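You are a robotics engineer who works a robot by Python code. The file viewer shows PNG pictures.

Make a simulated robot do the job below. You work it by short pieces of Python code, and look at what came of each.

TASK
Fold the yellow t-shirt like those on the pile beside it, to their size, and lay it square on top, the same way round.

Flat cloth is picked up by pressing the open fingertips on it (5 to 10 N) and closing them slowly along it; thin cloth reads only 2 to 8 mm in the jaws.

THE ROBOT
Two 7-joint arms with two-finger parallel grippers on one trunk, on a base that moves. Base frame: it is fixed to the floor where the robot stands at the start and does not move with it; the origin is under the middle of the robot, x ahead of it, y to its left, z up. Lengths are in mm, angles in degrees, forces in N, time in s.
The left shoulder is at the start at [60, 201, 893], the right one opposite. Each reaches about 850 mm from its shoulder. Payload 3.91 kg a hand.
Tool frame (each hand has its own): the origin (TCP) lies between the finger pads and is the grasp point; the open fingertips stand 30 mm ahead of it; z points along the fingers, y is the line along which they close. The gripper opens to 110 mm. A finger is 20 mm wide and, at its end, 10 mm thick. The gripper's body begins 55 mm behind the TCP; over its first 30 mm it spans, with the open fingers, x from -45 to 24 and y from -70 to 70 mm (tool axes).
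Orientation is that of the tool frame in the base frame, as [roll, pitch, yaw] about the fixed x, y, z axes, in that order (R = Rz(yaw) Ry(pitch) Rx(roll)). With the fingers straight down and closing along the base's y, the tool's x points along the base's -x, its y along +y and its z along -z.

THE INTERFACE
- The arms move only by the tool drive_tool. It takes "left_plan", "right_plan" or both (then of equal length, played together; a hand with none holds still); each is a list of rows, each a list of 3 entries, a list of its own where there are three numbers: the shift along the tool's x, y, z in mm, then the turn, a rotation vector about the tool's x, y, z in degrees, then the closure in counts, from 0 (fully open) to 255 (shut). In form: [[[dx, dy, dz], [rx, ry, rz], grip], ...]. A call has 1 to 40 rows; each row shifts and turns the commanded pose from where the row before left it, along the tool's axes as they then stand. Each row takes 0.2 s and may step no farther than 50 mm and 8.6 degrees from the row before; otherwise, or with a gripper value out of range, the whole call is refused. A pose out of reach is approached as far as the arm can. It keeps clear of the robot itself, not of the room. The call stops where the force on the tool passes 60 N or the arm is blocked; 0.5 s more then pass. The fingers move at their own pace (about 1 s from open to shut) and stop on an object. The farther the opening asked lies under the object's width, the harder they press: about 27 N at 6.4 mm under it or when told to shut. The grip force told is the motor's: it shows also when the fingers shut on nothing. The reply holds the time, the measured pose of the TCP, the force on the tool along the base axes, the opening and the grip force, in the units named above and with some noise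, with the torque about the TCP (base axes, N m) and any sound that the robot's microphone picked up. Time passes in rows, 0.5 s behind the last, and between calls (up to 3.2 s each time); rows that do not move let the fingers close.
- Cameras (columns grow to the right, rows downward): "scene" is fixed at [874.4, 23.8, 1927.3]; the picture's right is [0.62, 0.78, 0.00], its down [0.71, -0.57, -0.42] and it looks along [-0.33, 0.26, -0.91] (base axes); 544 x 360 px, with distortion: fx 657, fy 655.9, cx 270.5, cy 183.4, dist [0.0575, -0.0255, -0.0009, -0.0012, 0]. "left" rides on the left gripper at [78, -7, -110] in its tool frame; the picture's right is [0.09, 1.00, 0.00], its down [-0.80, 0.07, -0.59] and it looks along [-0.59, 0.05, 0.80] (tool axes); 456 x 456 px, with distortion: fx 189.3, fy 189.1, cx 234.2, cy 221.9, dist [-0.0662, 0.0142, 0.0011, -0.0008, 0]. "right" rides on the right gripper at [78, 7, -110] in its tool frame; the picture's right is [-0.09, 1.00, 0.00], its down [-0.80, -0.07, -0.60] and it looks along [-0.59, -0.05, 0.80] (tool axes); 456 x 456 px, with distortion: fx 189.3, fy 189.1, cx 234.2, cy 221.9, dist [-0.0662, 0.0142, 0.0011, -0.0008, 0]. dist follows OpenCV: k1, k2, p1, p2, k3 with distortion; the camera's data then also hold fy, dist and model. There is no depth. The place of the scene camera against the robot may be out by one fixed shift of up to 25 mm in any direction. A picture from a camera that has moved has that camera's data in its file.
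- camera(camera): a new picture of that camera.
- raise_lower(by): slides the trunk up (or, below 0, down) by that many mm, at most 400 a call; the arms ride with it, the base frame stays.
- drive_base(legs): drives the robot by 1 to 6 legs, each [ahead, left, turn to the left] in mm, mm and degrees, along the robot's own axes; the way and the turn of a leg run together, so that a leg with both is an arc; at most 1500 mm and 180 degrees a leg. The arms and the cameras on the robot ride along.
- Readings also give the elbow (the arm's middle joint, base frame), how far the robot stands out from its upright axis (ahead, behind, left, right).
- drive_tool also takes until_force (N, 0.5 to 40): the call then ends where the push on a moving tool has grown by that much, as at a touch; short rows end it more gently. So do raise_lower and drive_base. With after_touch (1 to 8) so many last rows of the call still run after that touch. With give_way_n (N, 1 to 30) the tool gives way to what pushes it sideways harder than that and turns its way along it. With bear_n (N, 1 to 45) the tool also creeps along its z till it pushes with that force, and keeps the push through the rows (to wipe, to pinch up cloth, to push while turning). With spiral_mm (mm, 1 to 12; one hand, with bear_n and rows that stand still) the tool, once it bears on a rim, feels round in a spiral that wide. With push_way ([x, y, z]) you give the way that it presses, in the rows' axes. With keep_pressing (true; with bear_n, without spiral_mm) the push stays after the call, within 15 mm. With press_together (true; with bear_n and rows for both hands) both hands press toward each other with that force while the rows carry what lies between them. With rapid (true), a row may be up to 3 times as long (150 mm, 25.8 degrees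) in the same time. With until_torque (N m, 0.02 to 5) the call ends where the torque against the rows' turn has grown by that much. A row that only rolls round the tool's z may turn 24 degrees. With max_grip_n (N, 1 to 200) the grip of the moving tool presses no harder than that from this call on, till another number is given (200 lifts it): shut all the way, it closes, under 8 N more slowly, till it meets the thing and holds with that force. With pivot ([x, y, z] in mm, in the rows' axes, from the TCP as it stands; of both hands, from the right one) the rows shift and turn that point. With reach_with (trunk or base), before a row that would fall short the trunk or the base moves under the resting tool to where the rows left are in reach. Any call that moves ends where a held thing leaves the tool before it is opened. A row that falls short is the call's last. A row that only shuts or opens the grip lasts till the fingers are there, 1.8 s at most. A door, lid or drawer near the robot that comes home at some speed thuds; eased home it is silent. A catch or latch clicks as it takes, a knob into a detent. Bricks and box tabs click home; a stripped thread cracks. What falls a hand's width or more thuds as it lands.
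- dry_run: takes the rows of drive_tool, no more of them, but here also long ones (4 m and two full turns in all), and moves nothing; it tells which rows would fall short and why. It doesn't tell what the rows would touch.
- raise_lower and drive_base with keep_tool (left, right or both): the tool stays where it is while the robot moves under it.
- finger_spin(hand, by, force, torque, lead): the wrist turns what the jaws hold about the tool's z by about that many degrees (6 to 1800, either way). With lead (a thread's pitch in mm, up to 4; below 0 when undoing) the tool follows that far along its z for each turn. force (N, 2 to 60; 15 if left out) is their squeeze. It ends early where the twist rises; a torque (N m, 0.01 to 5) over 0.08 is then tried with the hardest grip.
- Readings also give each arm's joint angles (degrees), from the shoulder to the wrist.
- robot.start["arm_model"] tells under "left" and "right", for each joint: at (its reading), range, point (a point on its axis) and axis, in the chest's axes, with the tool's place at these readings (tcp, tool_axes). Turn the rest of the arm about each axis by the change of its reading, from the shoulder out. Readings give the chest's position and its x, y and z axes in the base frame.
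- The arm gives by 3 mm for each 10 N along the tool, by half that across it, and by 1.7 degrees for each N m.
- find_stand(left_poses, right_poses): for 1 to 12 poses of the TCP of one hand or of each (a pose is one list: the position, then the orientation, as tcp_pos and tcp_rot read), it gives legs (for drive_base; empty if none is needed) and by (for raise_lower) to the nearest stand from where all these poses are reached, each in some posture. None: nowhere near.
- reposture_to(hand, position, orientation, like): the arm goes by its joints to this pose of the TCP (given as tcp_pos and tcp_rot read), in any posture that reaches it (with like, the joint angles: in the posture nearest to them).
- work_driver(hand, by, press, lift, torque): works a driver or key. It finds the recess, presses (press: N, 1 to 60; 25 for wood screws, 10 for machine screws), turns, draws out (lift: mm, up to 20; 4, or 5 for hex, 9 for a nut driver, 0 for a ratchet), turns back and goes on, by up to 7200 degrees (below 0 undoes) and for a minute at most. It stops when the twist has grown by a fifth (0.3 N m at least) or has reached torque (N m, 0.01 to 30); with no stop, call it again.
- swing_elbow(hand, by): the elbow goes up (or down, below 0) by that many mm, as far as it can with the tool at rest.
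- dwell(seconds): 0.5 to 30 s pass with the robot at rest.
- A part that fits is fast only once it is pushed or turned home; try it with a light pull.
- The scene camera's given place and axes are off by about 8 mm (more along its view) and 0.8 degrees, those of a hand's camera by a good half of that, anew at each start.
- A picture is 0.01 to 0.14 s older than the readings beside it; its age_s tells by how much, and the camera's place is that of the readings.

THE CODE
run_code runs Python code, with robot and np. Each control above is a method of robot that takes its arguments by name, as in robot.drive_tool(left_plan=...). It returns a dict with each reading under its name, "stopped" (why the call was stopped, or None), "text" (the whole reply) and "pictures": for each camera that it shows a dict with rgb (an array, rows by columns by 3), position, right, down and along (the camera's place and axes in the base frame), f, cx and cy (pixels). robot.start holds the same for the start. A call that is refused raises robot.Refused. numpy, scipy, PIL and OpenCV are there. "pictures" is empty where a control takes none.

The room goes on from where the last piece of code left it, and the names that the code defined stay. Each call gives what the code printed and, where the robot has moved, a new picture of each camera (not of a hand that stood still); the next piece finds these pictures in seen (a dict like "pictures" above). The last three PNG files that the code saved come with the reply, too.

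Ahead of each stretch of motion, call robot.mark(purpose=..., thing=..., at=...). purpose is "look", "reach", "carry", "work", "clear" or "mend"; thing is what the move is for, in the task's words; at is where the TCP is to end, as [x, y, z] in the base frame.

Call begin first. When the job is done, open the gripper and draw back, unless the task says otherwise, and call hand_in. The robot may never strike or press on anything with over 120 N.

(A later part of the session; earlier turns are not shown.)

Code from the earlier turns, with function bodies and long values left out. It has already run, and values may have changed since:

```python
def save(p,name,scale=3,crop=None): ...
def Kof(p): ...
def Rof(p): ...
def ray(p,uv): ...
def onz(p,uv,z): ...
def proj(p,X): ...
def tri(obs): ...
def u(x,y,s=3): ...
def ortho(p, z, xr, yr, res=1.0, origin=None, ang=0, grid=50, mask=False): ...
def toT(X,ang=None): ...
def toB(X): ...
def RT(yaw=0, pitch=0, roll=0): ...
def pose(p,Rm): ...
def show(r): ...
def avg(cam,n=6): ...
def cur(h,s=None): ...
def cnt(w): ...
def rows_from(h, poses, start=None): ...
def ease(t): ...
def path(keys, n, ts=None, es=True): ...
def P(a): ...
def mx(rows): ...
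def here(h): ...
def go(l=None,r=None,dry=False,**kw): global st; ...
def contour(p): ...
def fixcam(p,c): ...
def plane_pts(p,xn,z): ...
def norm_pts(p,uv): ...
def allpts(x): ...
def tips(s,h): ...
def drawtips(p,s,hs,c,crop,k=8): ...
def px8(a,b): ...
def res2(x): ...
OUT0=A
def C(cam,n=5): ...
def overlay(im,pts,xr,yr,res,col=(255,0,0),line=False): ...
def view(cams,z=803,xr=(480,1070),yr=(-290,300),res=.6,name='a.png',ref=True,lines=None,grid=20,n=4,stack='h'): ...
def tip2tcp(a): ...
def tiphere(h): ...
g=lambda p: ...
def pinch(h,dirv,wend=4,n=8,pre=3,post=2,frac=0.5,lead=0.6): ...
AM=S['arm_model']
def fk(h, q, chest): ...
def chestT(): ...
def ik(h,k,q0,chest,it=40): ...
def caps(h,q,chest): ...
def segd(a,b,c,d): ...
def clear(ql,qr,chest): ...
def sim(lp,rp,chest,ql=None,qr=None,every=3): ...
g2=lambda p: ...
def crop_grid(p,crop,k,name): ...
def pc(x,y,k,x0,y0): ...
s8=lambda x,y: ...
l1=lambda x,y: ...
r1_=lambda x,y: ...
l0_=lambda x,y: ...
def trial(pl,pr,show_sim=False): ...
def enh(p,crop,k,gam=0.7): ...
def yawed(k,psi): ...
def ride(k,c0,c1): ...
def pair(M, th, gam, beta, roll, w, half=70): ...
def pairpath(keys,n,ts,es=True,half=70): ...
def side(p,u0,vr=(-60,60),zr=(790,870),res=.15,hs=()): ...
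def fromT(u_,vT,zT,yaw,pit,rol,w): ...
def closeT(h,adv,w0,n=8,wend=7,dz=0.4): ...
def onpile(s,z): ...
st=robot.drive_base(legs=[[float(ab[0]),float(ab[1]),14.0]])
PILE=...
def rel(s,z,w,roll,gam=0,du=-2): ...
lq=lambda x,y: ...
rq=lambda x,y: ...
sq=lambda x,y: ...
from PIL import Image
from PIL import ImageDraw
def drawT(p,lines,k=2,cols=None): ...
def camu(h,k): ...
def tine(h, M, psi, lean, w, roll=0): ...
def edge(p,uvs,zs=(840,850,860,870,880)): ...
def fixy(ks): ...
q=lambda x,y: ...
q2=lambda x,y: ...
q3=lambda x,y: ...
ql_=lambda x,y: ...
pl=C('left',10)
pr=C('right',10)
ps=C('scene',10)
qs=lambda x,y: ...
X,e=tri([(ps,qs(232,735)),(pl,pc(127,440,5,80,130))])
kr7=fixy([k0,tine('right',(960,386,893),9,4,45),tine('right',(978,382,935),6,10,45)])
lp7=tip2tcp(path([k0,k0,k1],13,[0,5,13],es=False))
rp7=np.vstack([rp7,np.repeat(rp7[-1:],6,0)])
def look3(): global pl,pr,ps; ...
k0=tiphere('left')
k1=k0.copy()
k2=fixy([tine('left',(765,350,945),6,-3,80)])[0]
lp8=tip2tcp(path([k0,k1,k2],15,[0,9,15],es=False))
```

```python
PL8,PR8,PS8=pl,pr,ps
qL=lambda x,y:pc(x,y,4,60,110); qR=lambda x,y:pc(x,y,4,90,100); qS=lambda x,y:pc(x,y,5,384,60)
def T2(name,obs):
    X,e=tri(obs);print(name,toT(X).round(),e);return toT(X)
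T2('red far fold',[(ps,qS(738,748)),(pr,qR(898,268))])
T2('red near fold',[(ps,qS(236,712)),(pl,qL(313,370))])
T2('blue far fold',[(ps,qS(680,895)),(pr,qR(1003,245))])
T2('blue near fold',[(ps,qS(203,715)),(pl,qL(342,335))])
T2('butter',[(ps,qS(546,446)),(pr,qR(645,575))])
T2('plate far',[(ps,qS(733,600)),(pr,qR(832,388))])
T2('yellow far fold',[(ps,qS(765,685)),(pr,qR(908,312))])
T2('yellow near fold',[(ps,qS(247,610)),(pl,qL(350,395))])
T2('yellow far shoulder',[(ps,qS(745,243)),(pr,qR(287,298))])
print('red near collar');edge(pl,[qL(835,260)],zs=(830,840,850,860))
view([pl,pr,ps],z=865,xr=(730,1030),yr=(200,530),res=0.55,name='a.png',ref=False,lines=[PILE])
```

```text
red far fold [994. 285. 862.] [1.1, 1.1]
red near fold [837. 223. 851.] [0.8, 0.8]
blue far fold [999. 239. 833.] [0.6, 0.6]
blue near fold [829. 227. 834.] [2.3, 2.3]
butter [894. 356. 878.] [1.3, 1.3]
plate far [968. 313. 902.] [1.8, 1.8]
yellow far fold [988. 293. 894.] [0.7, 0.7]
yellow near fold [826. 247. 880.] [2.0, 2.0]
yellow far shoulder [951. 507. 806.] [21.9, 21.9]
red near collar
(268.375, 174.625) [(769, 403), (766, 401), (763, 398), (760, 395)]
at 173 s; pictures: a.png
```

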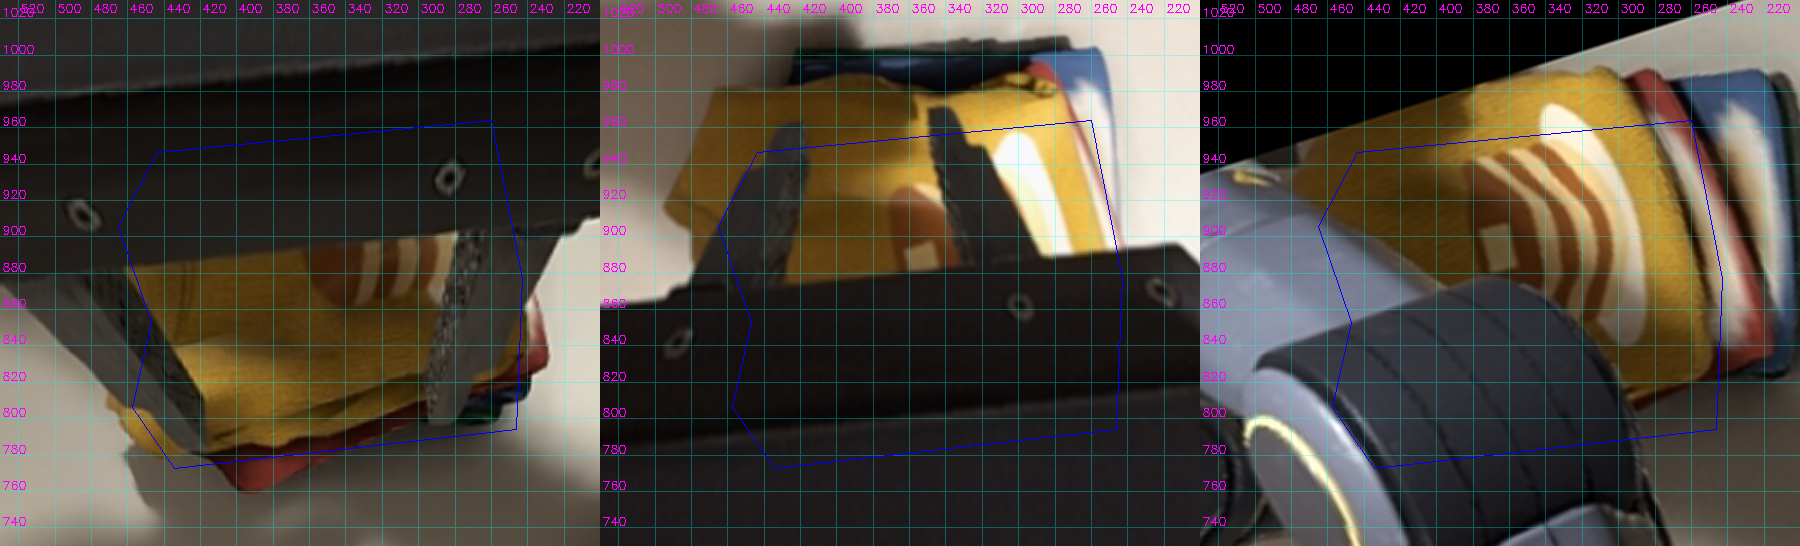

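```python
klA=fixy([tiphere('left'),tine('left',(735,352,935),14,5,70),tine('left',(712,354,905),22,8,55)])
krA=fixy([tiphere('right'),tine('right',(935,360,935),6,3,30),tine('right',(897,340,892),5,-4,15)])
lpA=tip2tcp(path(klA,8,[0,1,2]));rpA=tip2tcp(path(krA,8,[0,1,2]))
ql,qr=sim(lpA,rpA,chestT(),every=2)
print(np.array([camu('right',k) for k in rpA]).round()[:,0],camu('left',lpA[-1]))
krB=fixy([tine('right',(897,340,870),5,-4,15),tine('right',(858,352,870),5,-4,15)])
rpB=tip2tcp(path(krB,6));lpB=np.repeat(lpA[-1:],6,0)
ql,qr=sim(lpB,rpB,chestT(),ql,qr,every=2)
klC=fixy([klA[-1],tine('left',(722,358,830),22,0,55),tine('left',(770,385,830),6,0,55)])
lpC=tip2tcp(path(klC,12));rpC=tip2tcp(path([krB[-1],fixy([tine('right',(930,330,950),5,-4,50)])[0]],12))
sim(lpC,rpC,chestT(),ql,qr,every=2)
d=go(np.vstack([lpA,lpB,lpC]),np.vstack([rpA,rpB,rpC]),dry=True)
```

```text
0 err 0 0 (30, 'wrist', 'fore') [-20  44  11 106 -34  48  49] [  -5   68   33   63  -61   67 -122]
2 err 0 0 (59, 'wrist', 'fore') [-24  41   7 113 -38  40  60] [  -4   67   34   67  -58   68 -122]
4 err 0 0 (79, 'wrist', 'wrist') [-30  41   2 119 -42  33  71] [  -2   66   35   71  -56   70 -121]
6 err 0 0 (90, 'wrist', 'wrist') [-35  43  -4 122 -46  27  81] [   0   67   35   74  -55   68 -120]
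7 err 0 0 (92, 'wrist', 'wrist') [-36  44  -5 123 -47  26  84] [   1   68   35   75  -55   68 -120]
[1027. 1021. 1013. 1006.  999.  993.  988.  985.] [ 624.94025477  311.27583652 1032.78202775]
0 err 0 0 (91, 'wrist', 'wrist') [-36  44  -5 123 -47  26  84] [   1   70   33   75  -56   65 -119]
2 err 0 0 (76, 'wrist', 'wrist') [-36  44  -5 123 -47  26  84] [   1   69   33   78  -56   64 -117]
4 err 0 0 (61, 'wrist', 'wrist') [-36  44  -5 123 -47  26  84] [   0   69   33   81  -57   63 -114]
5 err 0 0 (56, 'wrist', 'wrist') [-36  44  -5 123 -47  26  84] [  -1   68   33   81  -57   63 -113]
0 err 0 0 (53, 'wrist', 'wrist') [-35  45  -5 122 -47  25  83] [   0   68   33   81  -56   63 -114]
2 err 0 0 (51, 'wrist', 'wrist') [-31  51  -4 119 -46  23  81] [   0   67   34   79  -55   65 -116]
4 err 0 0 (63, 'wrist', 'wrist') [-27  56  -3 116 -46  23  78] [   0   66   35   77  -54   68 -119]
6 err 0 0 (73, 'wrist', 'body') [-24  57  -1 114 -46  24  75] [   1   65   36   74  -53   71 -121]
8 err 0 0 (66, 'wrist', 'body') [-20  57   1 110 -47  28  67] [   1   65   36   71  -52   73 -124]
10 err 0 0 (58, 'wrist', 'body') [-15  58   4 107 -48  31  57] [   1   65   37   68  -52   75 -126]
11 err 0 0 (56, 'wrist', 'body') [-14  58   5 106 -48  32  54] [   1   64   37   67  -52   76 -127]
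max step {'left_plan': (np.float64(15.9), np.float64(3.8)), 'right_plan': (np.float64(22.5), np.float64(2.2))}
every row is in reach
at 173 s; pictures: scene
```

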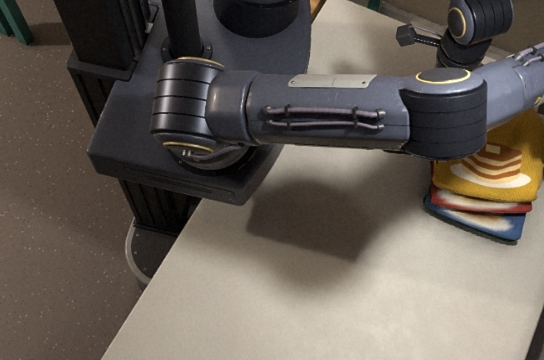

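```python
robot.mark(purpose='mend',thing='pile',at=list(toB(rpA[-1][:3])))
go(lpA,rpA)
k=rpA[-1].copy()
go(None,np.repeat([k],6,0),bear_n=12)
print(tiphere('right').round(1))
F=np.array(st['right_contact_force'])
if F[2]>8:
    k0=here('right');k0[6]=15;k1=k0.copy();k1[0]-=19;k1[1]+=6
    robot.mark(purpose='mend',thing='pile',at=list(toB(k1[:3])))
    go(None,path([k0,k1],5),bear_n=12)
    print(tiphere('right').round(1))
look3()
```

```text
max step {'left_plan': (np.float64(11.5), np.float64(3.3)), 'right_plan': (np.float64(17.7), np.float64(2.2))}
left T [708.3 352.5 934.7] rot [179.9, 8.1, -134.9] F [-0.5, -0.6, -0.2] w 54.3 g 0.1 q [-35.6, 43.6, -4.1, 122.9, -48.6, 26.3, 85.2]
right T [898.8 339.9 922. ] rot [179.9, 3.8, 28.4] F [0.1, 0.1, 0.2] w 14.3 g 0.1 q [0.8, 67.0, 33.8, 75.5, -54.4, 66.8, -120.1]
stopped None t 175.2 base [252.1, 366.7, 37.1] chest [253.7, 367.1, 1137.1] trunk [-581.0, 9.0]
["left joints allow a turn about the tool's z of: [280.0, -190.0]", "right joints allow a turn about the tool's z of: [340.0, -60.0]"]
max step {'right_plan': (np.float64(0.4), np.float64(0.2))}
left T [708.2 352.4 934.7] rot [179.9, 8.1, -134.9] F [-0.5, -0.5, 0.1] w 54.3 g 0.0 q [-35.5, 43.6, -4.2, 122.8, -48.6, 26.3, 85.2]
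right T [899.  340.6 902.1] rot [-179.8, 3.7, 28.3] F [0.9, -0.2, 11.2] w 14.3 g 0.0 q [1.1, 69.1, 32.7, 75.2, -55.3, 64.7, -119.9]
stopped None t 176.8 base [252.1, 366.7, 37.1] chest [253.2, 366.7, 1137.3] trunk [-581.0, 9.0]
["right joints allow a turn about the tool's z of: [340.0, -60.0]"]
[ 8.969e+02  3.404e+02  8.722e+02  1.850e+02 -4.000e+00 -3.000e-01
  1.500e+01]
max step {'right_plan': (np.float64(5.1), np.float64(0.4))}
left T [708.  352.7 934.2] rot [179.9, 8.1, -134.9] F [-0.3, -0.6, -0.3] w 54.3 g 0.0 q [-35.6, 43.6, -4.3, 122.9, -48.7, 26.2, 85.3]
right T [882.3 345.6 901.3] rot [-179.9, 3.9, 28.0] F [5.5, 0.7, 10.7] w 14.0 g 0.1 q [0.2, 68.4, 32.5, 78.1, -55.4, 63.5, -116.8]
stopped None t 178.2 base [252.1, 366.7, 37.1] chest [253.6, 366.8, 1137.2] trunk [-581.0, 9.0]
["right joints allow a turn about the tool's z of: [340.0, -60.0]"]
[ 8.802e+02  3.454e+02  8.714e+02  1.850e+02 -4.000e+00 -3.000e-01
  1.500e+01]
at 179 s; pictures: scene, right, left, l.png, r.png, s.png
```

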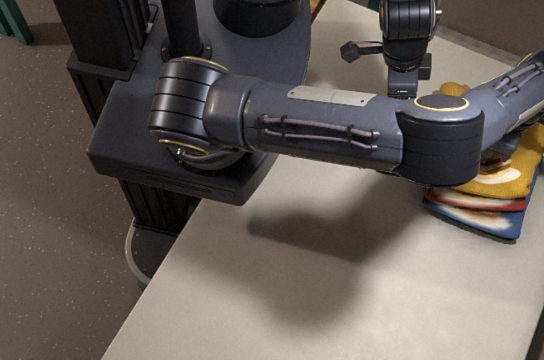

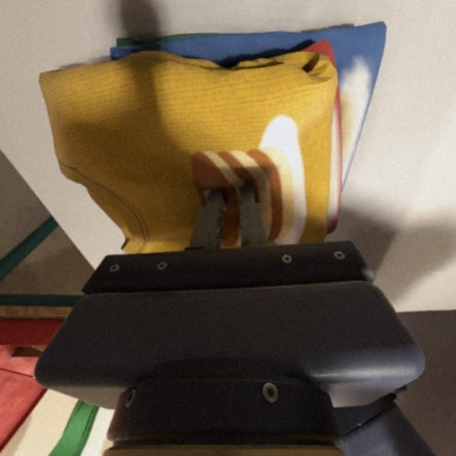

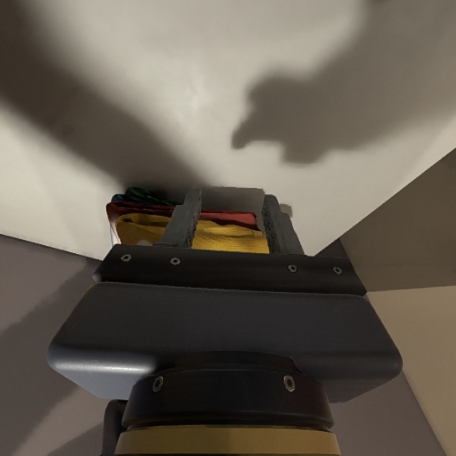

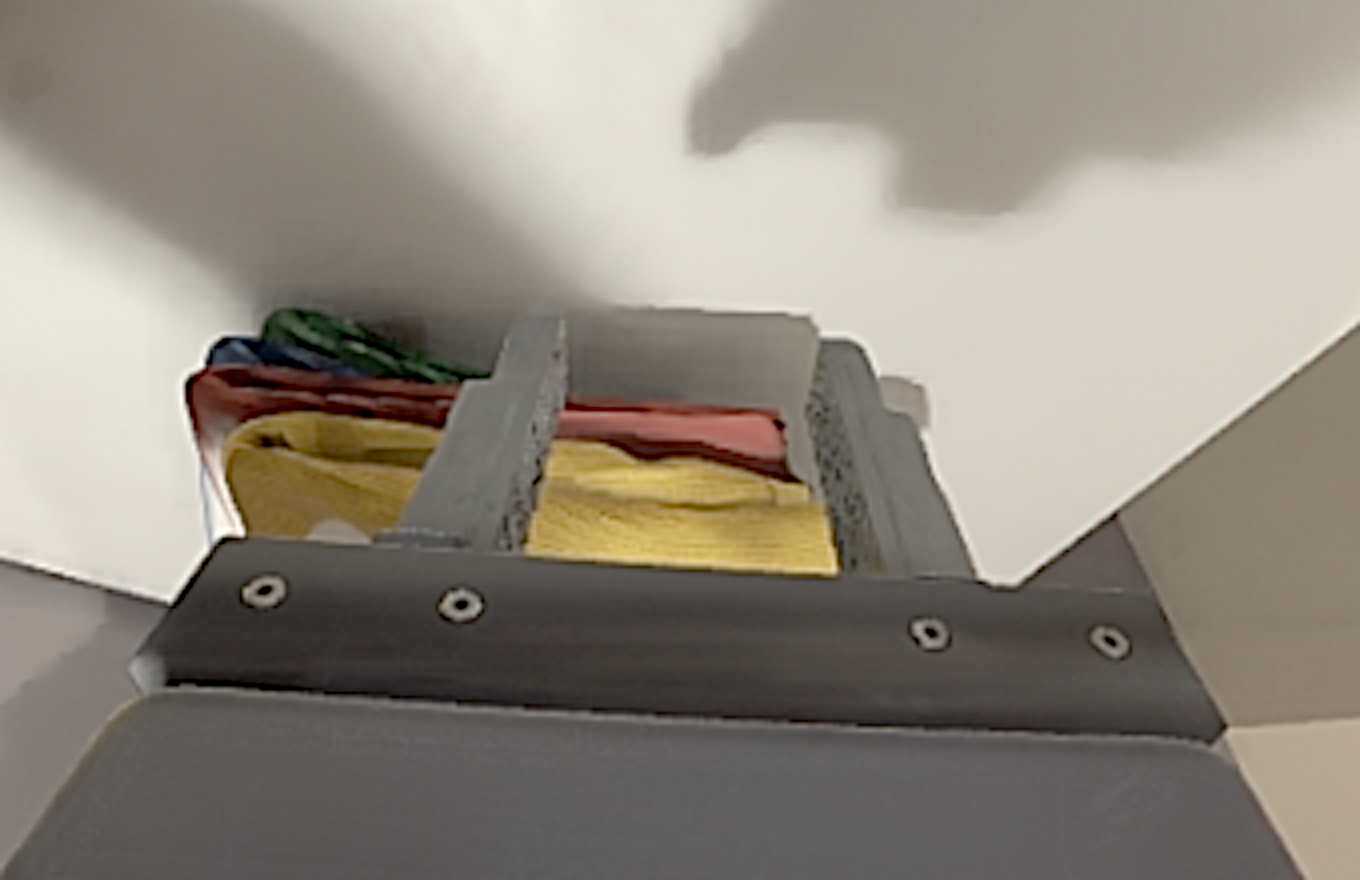

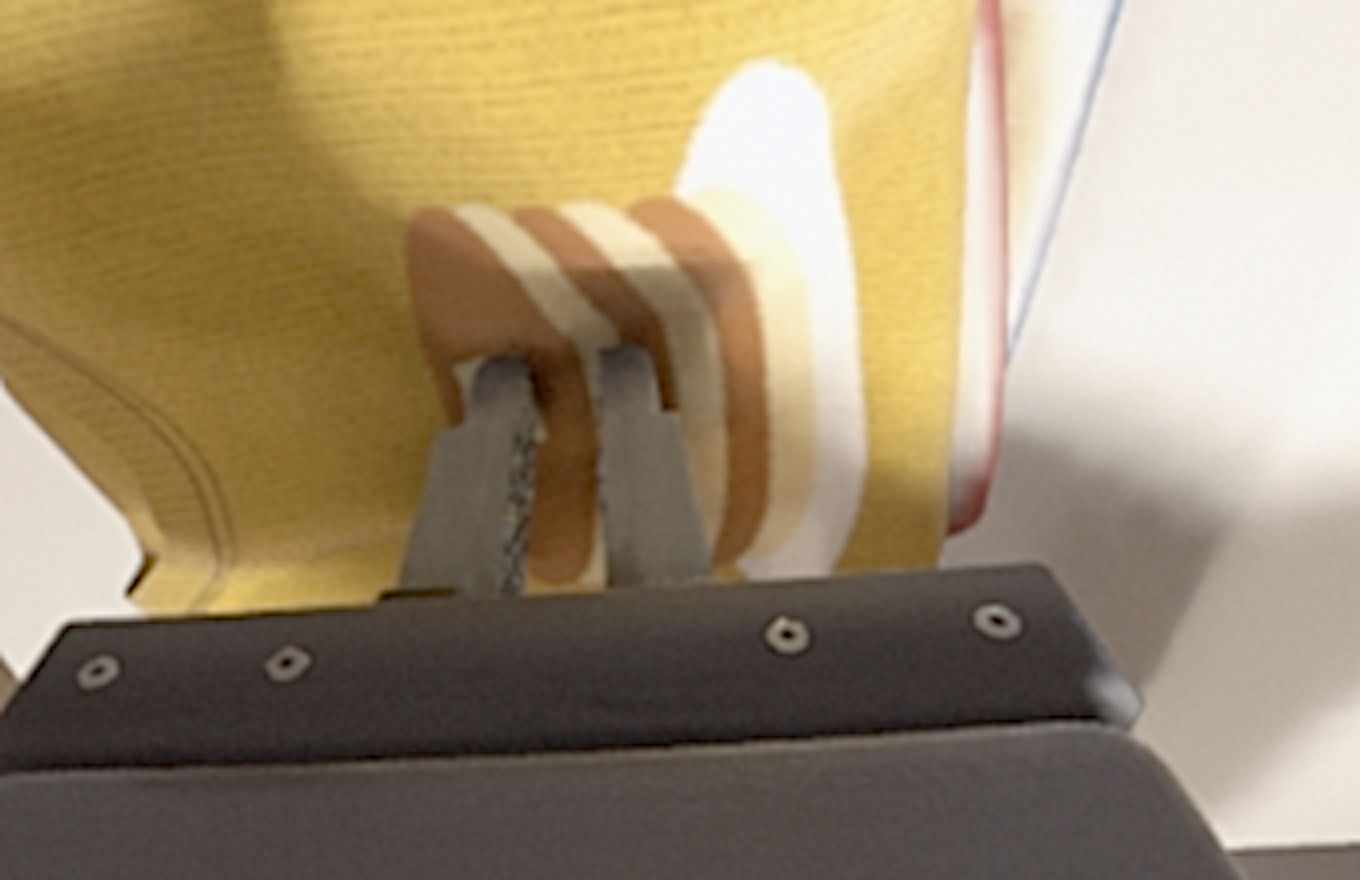

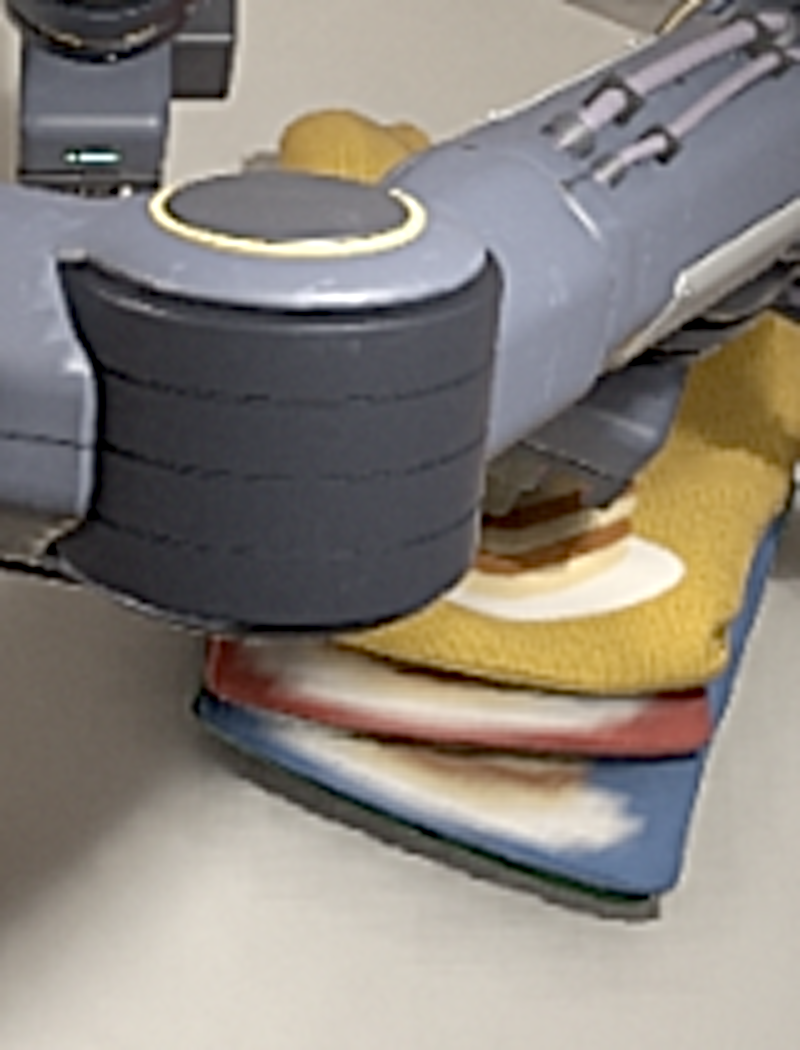

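```python
PL9,PR9,PS9=pl,pr,ps
r1=T2('red far fold',[(ps,qS(708,735)),(pr,(326,39))])
r2=T2('red near fold',[(ps,qS(208,695)),(pl,qL(190,380))])
T2('blue far fold',[(ps,qS(675,888)),(pr,(385,22))])
edge(pl,[qL(780,412)],zs=(835,845,855))
def shifted(p,d):
    q=dict(p);q['position']=np.array(p['position'])+toB(np.array(d,float))-toB(np.zeros(3));return q
D=[-12,4,0]
a1=T2('far tip',[(shifted(PR8,D),qR(235,487)),(pr,(60,169))])
a2=T2('far shoulder',[(shifted(PR8,D),qR(287,298)),(pr,(40,73))])
a3=T2('near tip',[(shifted(PL8,D),qL(997,430)),(pr,(122.5,249))])
a3b=T2('near tip',[(ps,qS(425,128)),(pr,(122.5,249))])
a4=T2('near shoulder',[(shifted(PL8,D),qL(960,345)),(ps,qS(290,125))])
print(np.linalg.norm(a1-a2),np.linalg.norm(a3-a4),np.linalg.norm(a1-a3),np.linalg.norm(a2-a4))
Image.fromarray(enh(pr,(20,0,420,280),3.4,0.7)).save('r.png')
```

```text
red far fold [984. 287. 859.] [1.4, 1.4]
red near fold [827. 227. 850.] [2.3, 2.3]
blue far fold [996. 241. 834.] [0.8, 0.8]
(254.625, 212.625) [(765, 414), (757, 409), (750, 404)]
far tip [898. 506. 848.] [1.8, 1.8]
far shoulder [969. 473. 854.] [2.6, 2.6]
near tip [800. 478. 858.] [0.3, 0.3]
near tip [808. 473. 865.] [1.2, 1.2]
near shoulder [763. 443. 876.] [0.4, 0.4]
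78.29495983377261 53.78008865075761 102.72152231295647 209.4663486615622
at 179 s; pictures: r.png
```

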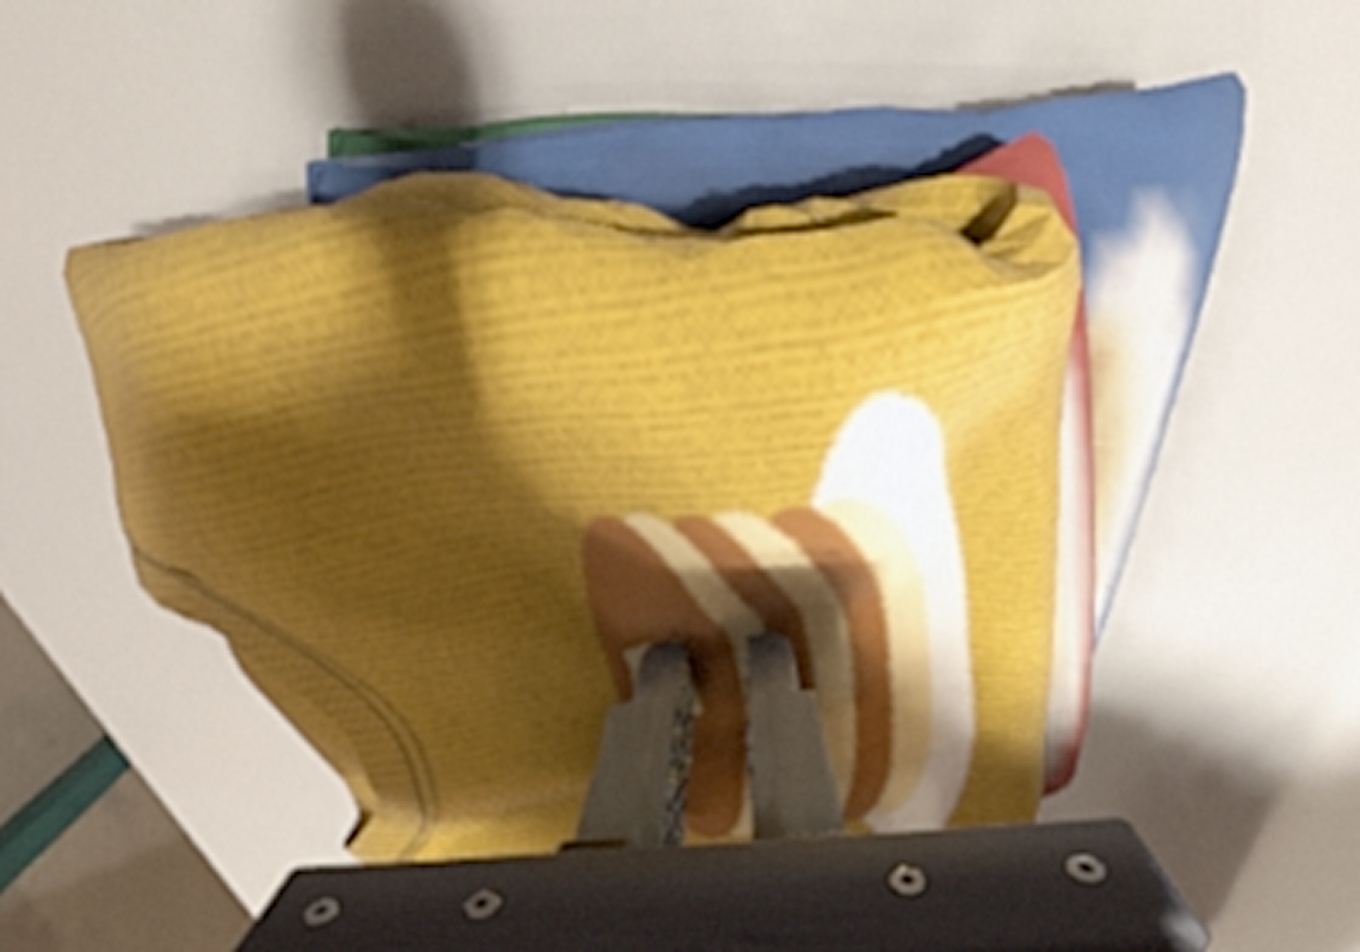

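```python
O=np.array(OUT0);print(O.shape,O.min(0),O.max(0))
print({h:AM[h]['range'] for h in ('left','right')})
names=[k for k,v in globals().items() if not k.startswith('_')]
print(names)
im=Image.new('RGB',(900,900),'white');d=ImageDraw.Draw(im)
for p in O: 
    x=450-(p[1]-0)*1.4; y=450-(p[0]-770)*1.4; d.ellipse([x-1,y-1,x+1,y+1],fill='black')
for g in range(-300,301,50):
    d.line([450-g*1.4,0,450-g*1.4,900],fill=(200,200,255));d.text((450-g*1.4,2),str(g),fill='red')
for g in range(450,1101,50):
    d.line([0,450-(g-770)*1.4,900,450-(g-770)*1.4],fill=(200,200,255));d.text((2,450-(g-770)*1.4),str(g),fill='red')
im.save('a.png')
save(robot.start['pictures']['scene'],'s.png',2)
edge(pr,[(329,120),(329,170),(327,230)],zs=(870,880,890)); edge(pr,[(341,130),(341,180)],zs=(850,858,866))
```

```text
(2309, 2) [ 513.27966839 -257.3270239 ] [1028.86060225  193.3300902 ]
{'left': [[-129.0, 129.0], [-84.0, 118.0], [-147.0, 147.0], [2.0, 152.0], [-164.0, 164.0], [-115.0, 115.0], [-172.0, 172.0]], 'right': [[-129.0, 129.0], [-84.0, 118.0], [-147.0, 147.0], [2.0, 152.0], [-164.0, 164.0], [-115.0, 115.0], [-172.0, 172.0]]}
['robot', 'np', 'seen', 'cv2', 'json', 'Image', 'S', 'k', 'p', 'save', 'Kof', 'Rof', 'ray', 'onz', 'proj', 'tri', 'P0', 'sc', 'L', 'R', 'u', 'feat', 'v', 'X', 'e', 'ortho', 'n', 'ANG', 'toT', 'toB', 'uv', 'ims', 'sca', 'Rot', 'z', 'RT', 'pose', 'pit', 'r', 'im', 'LOG', 'show', 'tgt', 'x0', 'y0', 'st', 'avg', 'L1', 'R1', 'sc1', 'a', 'PchipInterpolator', 'Slerp', 'cur', 'cnt', 'rows_from', 'ease', 'path', 'P', 'mx', 'KEY', 'here', 'go', 'lp', 'rp', 'l2', 'r2', 'L2', 'R2', 'sc2', 'least_squares', 'cKDTree', 'ndi', 'contour', 'fixcam', 'plane_pts', 'norm_pts', 'views', 'XN', 'x', 'sig', 'allpts', 'it', 'A', 'pairs', 'i', 'j', 'tr', 'd', 'ok', 'Q', 'n_', 'res', 's_',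 'CAL', 'ZS', 'tips', 'drawtips', 'st2', 'px8', 'FT', 'cs', 'h', 's__', 'dd', 'res2', 'A0', 'nm', 'sel', 'ax', 'OUT0', 'C', 'overlay', 'xr', 'yr', 'L3', 'R3', 'pinch', 'view', 'tip2tcp', 'tiphere', 'ts', 'k1', 'k2', 'L4', 'R4', 'cS', 'cL', 'cR', 'zt', 'o', 't', 'g', 'R5', 'L5', 'zoom2', 'l0', 'r0', 'r1', 'lA', 'rA', 'lB', 'rB', 'R6', 'AM', 'fk', 'RZ', 'chestT', 'ik', 'caps', 'segd', 'clear', 'sim', 'ch', 'g2', 'crop_grid', 'pc', 'cs_', 'cl0', 'cl1', 'cr1', 's8', 'l1', 'r1_', 'l0_', 'pf', 'q', 'trial', 'PL', 'PR', 'ql', 'qr', 'ql2', 'qr2', 'S3', 'S7', 'L7', 'R7', 'enh', 'b', 'l1_', 'yawed', 'ride', 'pair', 'pairpath', 'c0', 'c1', 'gl', 'gr', 'm', 'l3', 'r3', 'l4', 'r4', 'side', 'fromT', 'lowT', 'closeT', 'HALF', 'keys', 'ks', 'PSI', 'AX', 'FOLD', 'onpile', 'TH', 'b0', 'disp', 'ab', 'M', 'y', 'M0', 'th0', 'd2', 'PILE', 'datetime', 'rel', 'L8', 'R8', 'S8', 'lq', 'rq', 'sq', 'inspect', 'f', 'ps', 'pl', 'pr', 'ImageDraw', 'drawT', 'camu', 'tine', 'kl', 'kr', 'kl2', 'kr2', 'lp2', 'rp2', 'PL0', 'PR0', 'PS0', 'PL1', 'PR1', 'PS1', 'edge', 'fixy', 'PL2', 'PR2', 'PS2', 'kr3', 'rp3', 'PL3', 'PR3', 'PS3', 'kr4', 'rp4', 'PL4', 'PR4', 'PS4', 'q3', 'q2', 'kr5', 'rp5', 'PL5', 'PR5', 'PS5', 'ql_', 'kl6', 'k0', 'lp6', 'rp6', 'PL6', 'PR6', 'PS6', 'qs', 'kr7', 'rp7', 'lp7', 'look3', 'lp8', 'PL8', 'PR8', 'PS8', 'qL', 'qR', 'qS', 'T2', 'klA', 'krA', 'lpA', 'rpA', 'krB', 'rpB', 'lpB', 'klC', 'lpC', 'rpC', 'F', 'PL9', 'PR9', 'PS9', 'shifted', 'D', 'a1', 'a2', 'a3', 'a3b', 'a4', 'O']
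(329, 120) [(943, 277), (945, 282), (947, 287)]
(329, 170) [(906, 266), (911, 272), (916, 277)]
(327, 230) [(841, 247), (850, 254), (860, 261)]
(341, 130) [(932, 256), (934, 260), (936, 265)]
(341, 180) [(887, 240), (891, 245), (896, 251)]
at 179 s; pictures: a.png, s.png
```

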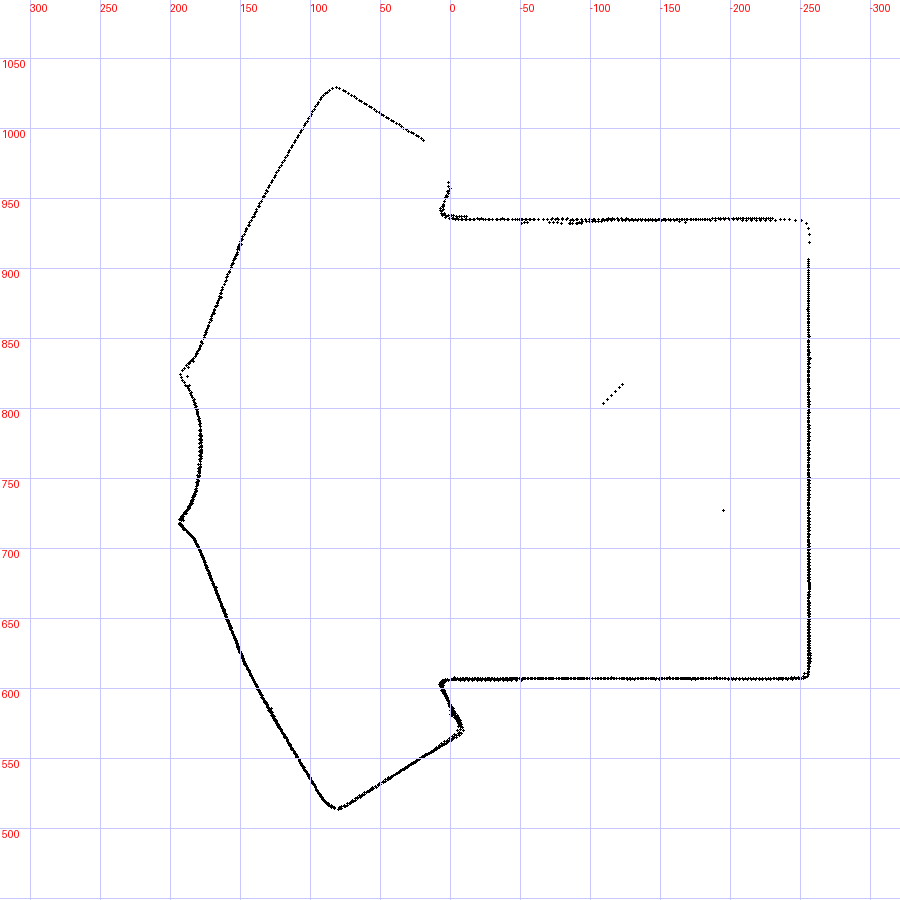

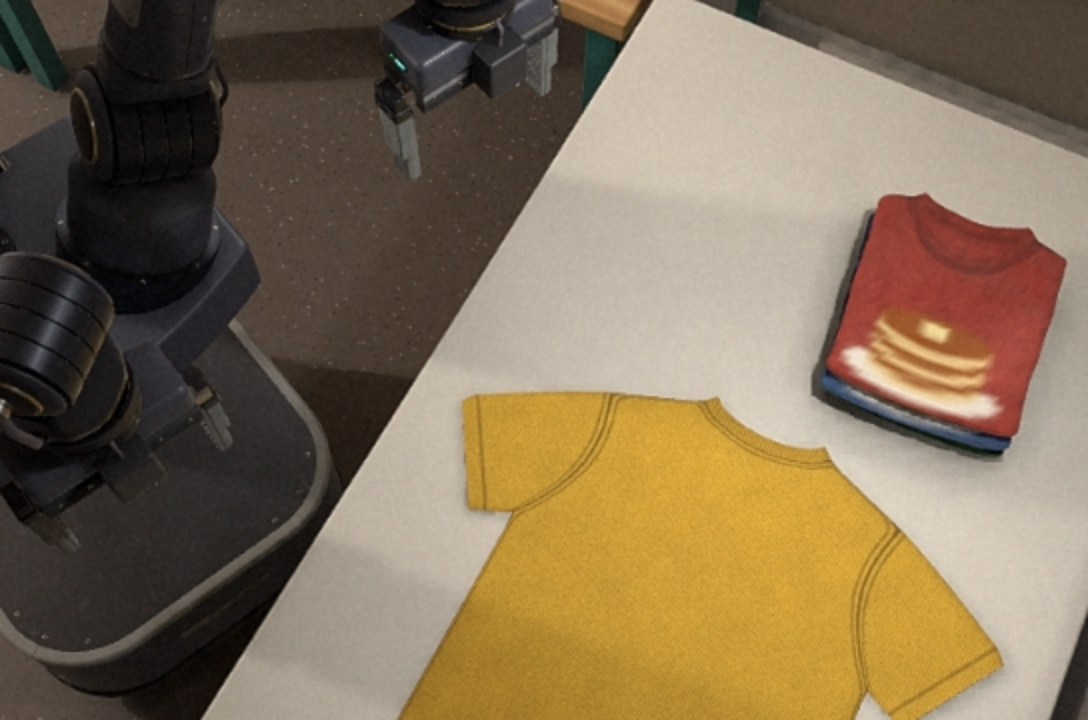

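```python
kA=fixy([tiphere('right'),tine('right',(882,338,898),7,-2,22),tine('right',(889,298,907),14,0,44),tine('right',(892,285,895),16,0,48),tine('right',(892,285,877),16,0,48)])
rpA=tip2tcp(path(kA,11,[0,1,2.3,3.1,4]))
kB=fixy([tine('right',(887,301,877),16,0,0),tine('right',(885,270,925),14,0,0),tine('right',(860,175,935),4,0,0),tine('right',(815,60,880),-5,0,0),tine('right',(802,-25,818),-8,0,0)])
rpB=tip2tcp(path(kB,20,[0,1,2,3.2,4.4]))
lh=np.repeat([here('left')],31,0)
sim(lh,np.vstack([rpA,rpB]),chestT(),every=3)
d=go(None,np.vstack([rpA,rpB]),dry=True)
```

```text
0 err 0 0 (75, 'wrist', 'wrist') [-35  44  -4 123 -48  26  85] [   0   68   33   78  -55   64 -117]
3 err 0 0 (67, 'wrist', 'wrist') [-35  44  -4 123 -48  26  85] [   1   64   34   82  -56   64 -119]
6 err 0 0 (77, 'wrist', 'wrist') [-35  44  -4 123 -48  26  85] [   7   60   34   87  -58   62 -128]
9 err 0 0 (81, 'wrist', 'wrist') [-35  44  -4 123 -48  26  85] [   8   62   33   87  -60   60 -128]
12 err 0 0 (71, 'wrist', 'wrist') [-35  44  -4 123 -48  26  85] [   6   61   34   87  -59   61 -127]
15 err 0 0 (76, 'body', 'body') [-35  44  -4 123 -48  26  85] [   8   56   35   90  -57   63 -127]
18 err 0 0 (78, 'body', 'body') [-35  44  -4 123 -48  26  85] [  16   48   36   99  -56   59 -125]
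21 err 0 0 (105, 'body', 'body') [-35  44  -4 123 -48  26  85] [  27   39   34  112  -56   51 -123]
24 err 0 0 (157, 'body', 'body') [-35  44  -4 123 -48  26  85] [  37   37   27  119  -63   40 -122]
27 err 0 0 (207, 'body', 'body') [-35  44  -4 123 -48  26  85] [  44   39   22  119  -69   34 -124]
30 err 0 0 (225, 'wrist', 'upper') [-35  44  -4 123 -48  26  85] [  47   42   20  117  -72   32 -126]
max step {'right_plan': (np.float64(34.4), np.float64(3.2))}
every row is in reach
at 179 s; pictures: scene
```

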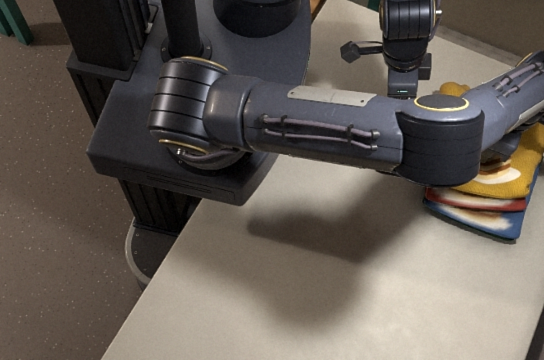

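```python
robot.mark(purpose='mend',thing='yellow t-shirt',at=list(toB(rpA[-1][:3])))
go(None,rpA)
look3()
Image.fromarray(enh(pr,(90,60,400,280),4,0.7)).save('r.png')
```

```text
max step {'right_plan': (np.float64(17.1), np.float64(3.0))}
left T [708.1 352.7 934.3] rot [179.9, 8.1, -134.9] F [-0.3, -0.4, -0.2] w 54.3 g 0.0 q [-35.6, 43.6, -4.2, 123.0, -48.7, 26.2, 85.3]
right T [888.9 285.6 903. ] rot [179.9, 0.5, 39.3] F [0.0, 0.2, 0.4] w 46.2 g 0.0 q [7.1, 62.0, 31.9, 88.0, -59.9, 58.5, -127.6]
stopped None t 181.4 base [252.1, 366.7, 37.1] chest [253.7, 367.0, 1137.1] trunk [-581.0, 9.0]
["right joints allow a turn about the tool's z of: [360.0, -50.0]"]
at 181 s; pictures: scene, right, l.png, s.png, r.png
```

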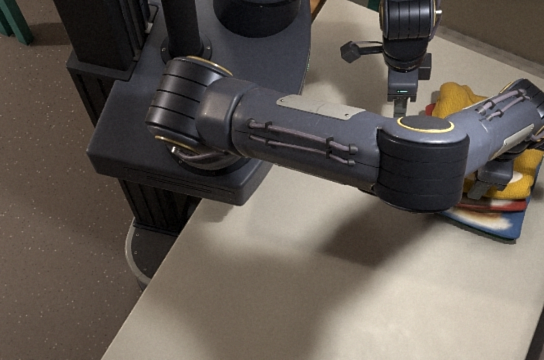

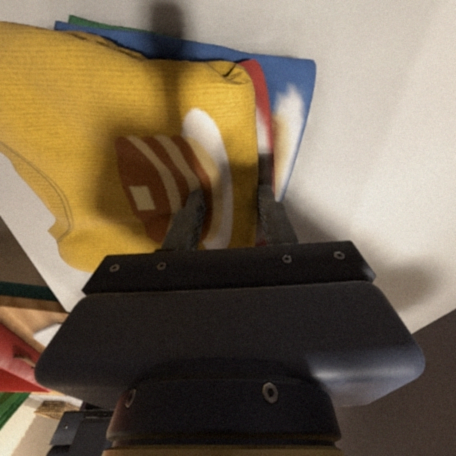

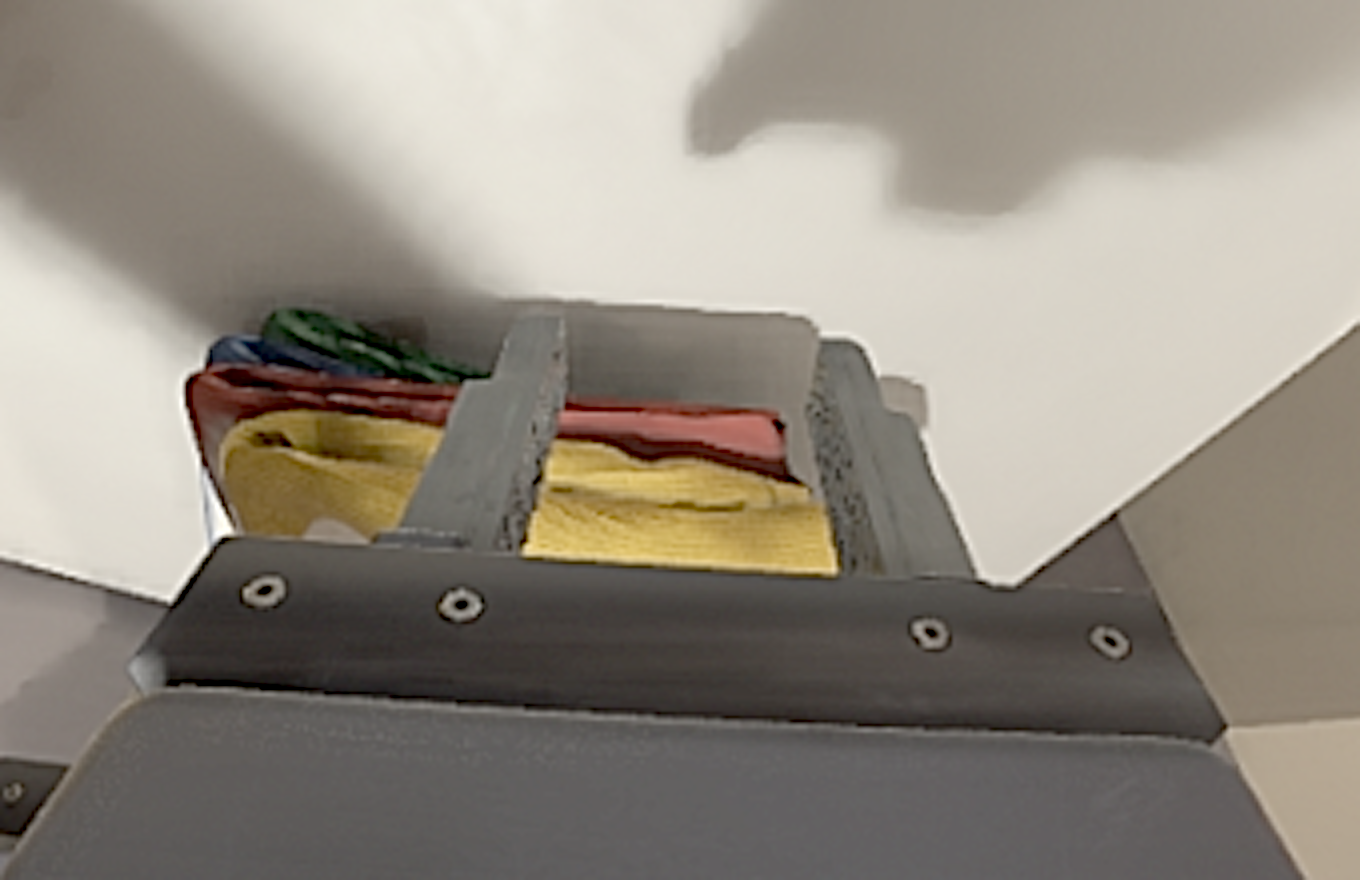

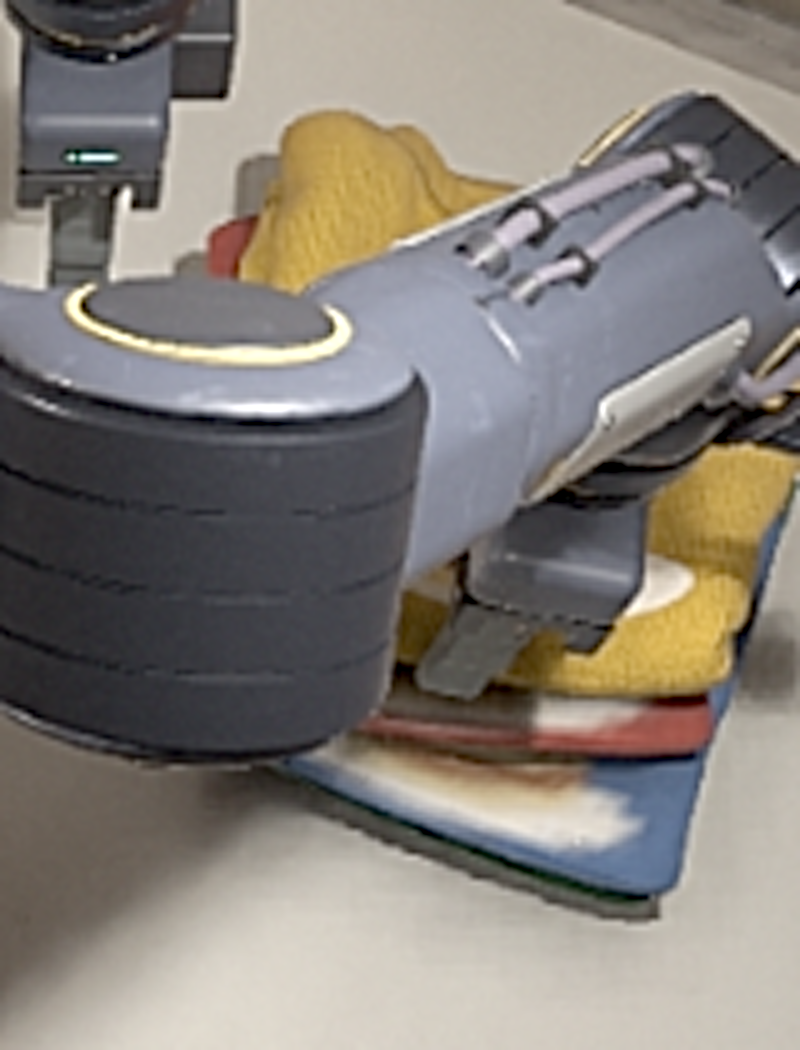

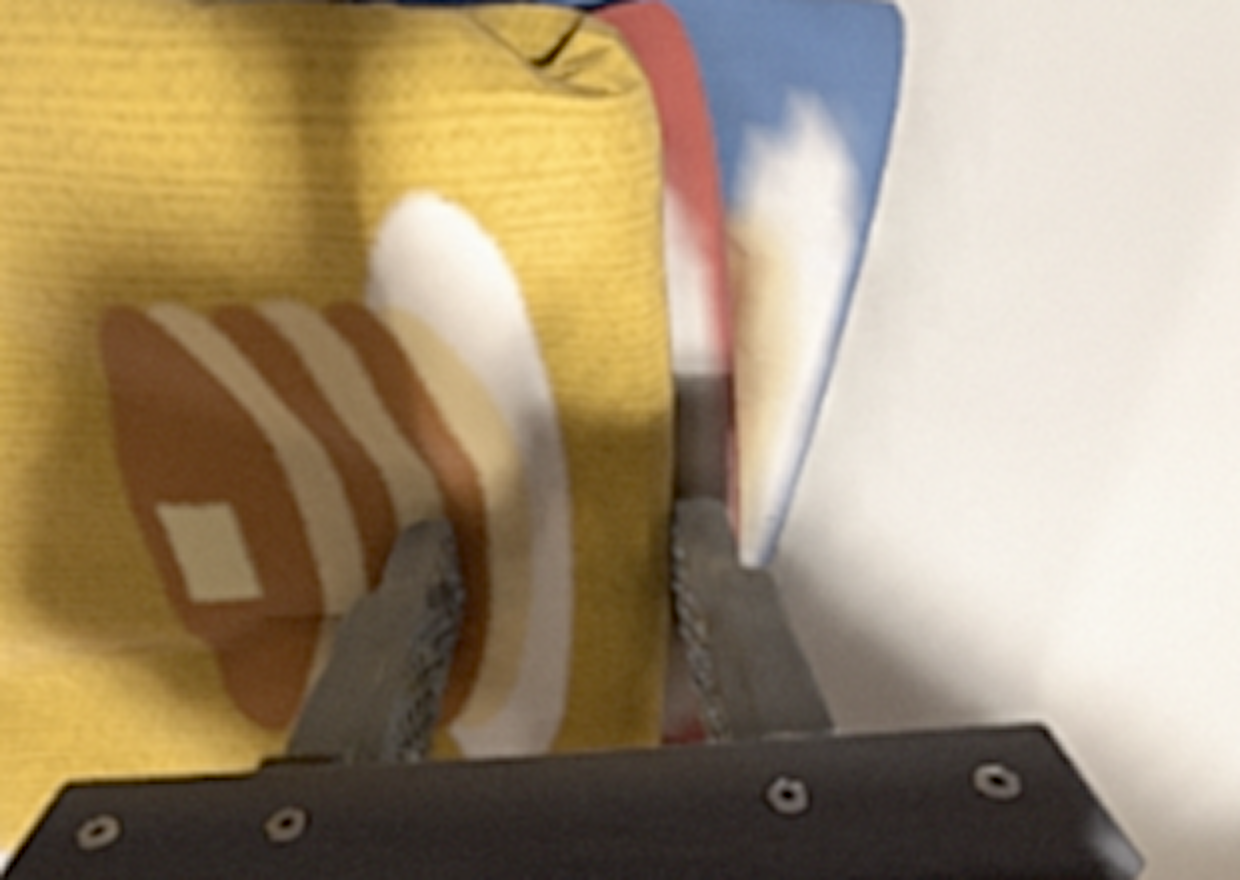

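```python
k=here('right');ax_=np.array([-np.sin(np.radians(16)),np.cos(np.radians(16))])
rows=[]
for i in range(1,8):
    q=k.copy();w=46*(1-i/7);q[:2]+=ax_*(46-max(w,12))*0.4;q[6]=w;q[2]-=min(i,2)*0.75;rows.append(q)
rows+= [q.copy(),q.copy()]
go(None,np.array(rows))
if st['right_grip_width']>5:
    k0=tiphere('right');k0[6]=0
    kB=fixy([k0,tine('right',(885,272,922),14,0,0),tine('right',(862,175,935),4,0,0),tine('right',(820,60,880),-4,0,0),tine('right',(808,-25,816),-6,0,0)])
    rpB=tip2tcp(path(kB,24,[0,1.1,2.2,3.4,4.6]))
    robot.mark(purpose='mend',thing='yellow t-shirt',at=list(toB(rpB[-1][:3])))
    go(None,rpB)
pl=C('left',8); pr=C('right',8); ps=C('scene',8)
save(pl,'l.png',2); save(pr,'r.png',2); save(ps,'s.png',2)
```

```text
max step {'right_plan': (np.float64(2.7), np.float64(0.5))}
left T [708.  352.7 934.2] rot [179.9, 8.1, -134.9] F [-0.3, -0.2, 0.0] w 54.3 g 0.1 q [-35.6, 43.6, -4.2, 122.9, -48.7, 26.2, 85.2]
right T [884.9 298.9 902.2] rot [-179.9, 0.0, 39.6] F [0.0, -0.1, 2.5] w 5.9 g 5.2 q [5.5, 62.8, 31.8, 87.6, -60.3, 58.1, -126.3]
stopped None t 188.6 base [252.1, 366.7, 37.1] chest [253.5, 366.9, 1137.1] trunk [-581.0, 9.0]
["right joints allow a turn about the tool's z of: [360.0, -50.0]"]
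max step {'right_plan': (np.float64(29.5), np.float64(2.7))}
left T [708.1 352.1 934.2] rot [179.9, 8.1, -134.9] F [-0.5, -0.1, -0.1] w 54.3 g 0.0 q [-35.5, 43.8, -4.3, 122.9, -48.7, 26.1, 85.2]
right T [808.7 -25.9 846.1] rot [179.8, -0.1, 17.3] F [-0.2, 0.2, 0.6] w 5.6 g 4.3 q [46.7, 42.0, 19.8, 116.1, -71.1, 31.9, -128.4]
stopped None t 194.0 base [252.1, 366.7, 37.1] chest [253.8, 365.9, 1137.7] trunk [-581.0, 9.0]
["right joints allow a turn about the tool's z of: [360.0, -50.0]"]
at 194 s; pictures: scene, right, l.png, r.png, s.png
```

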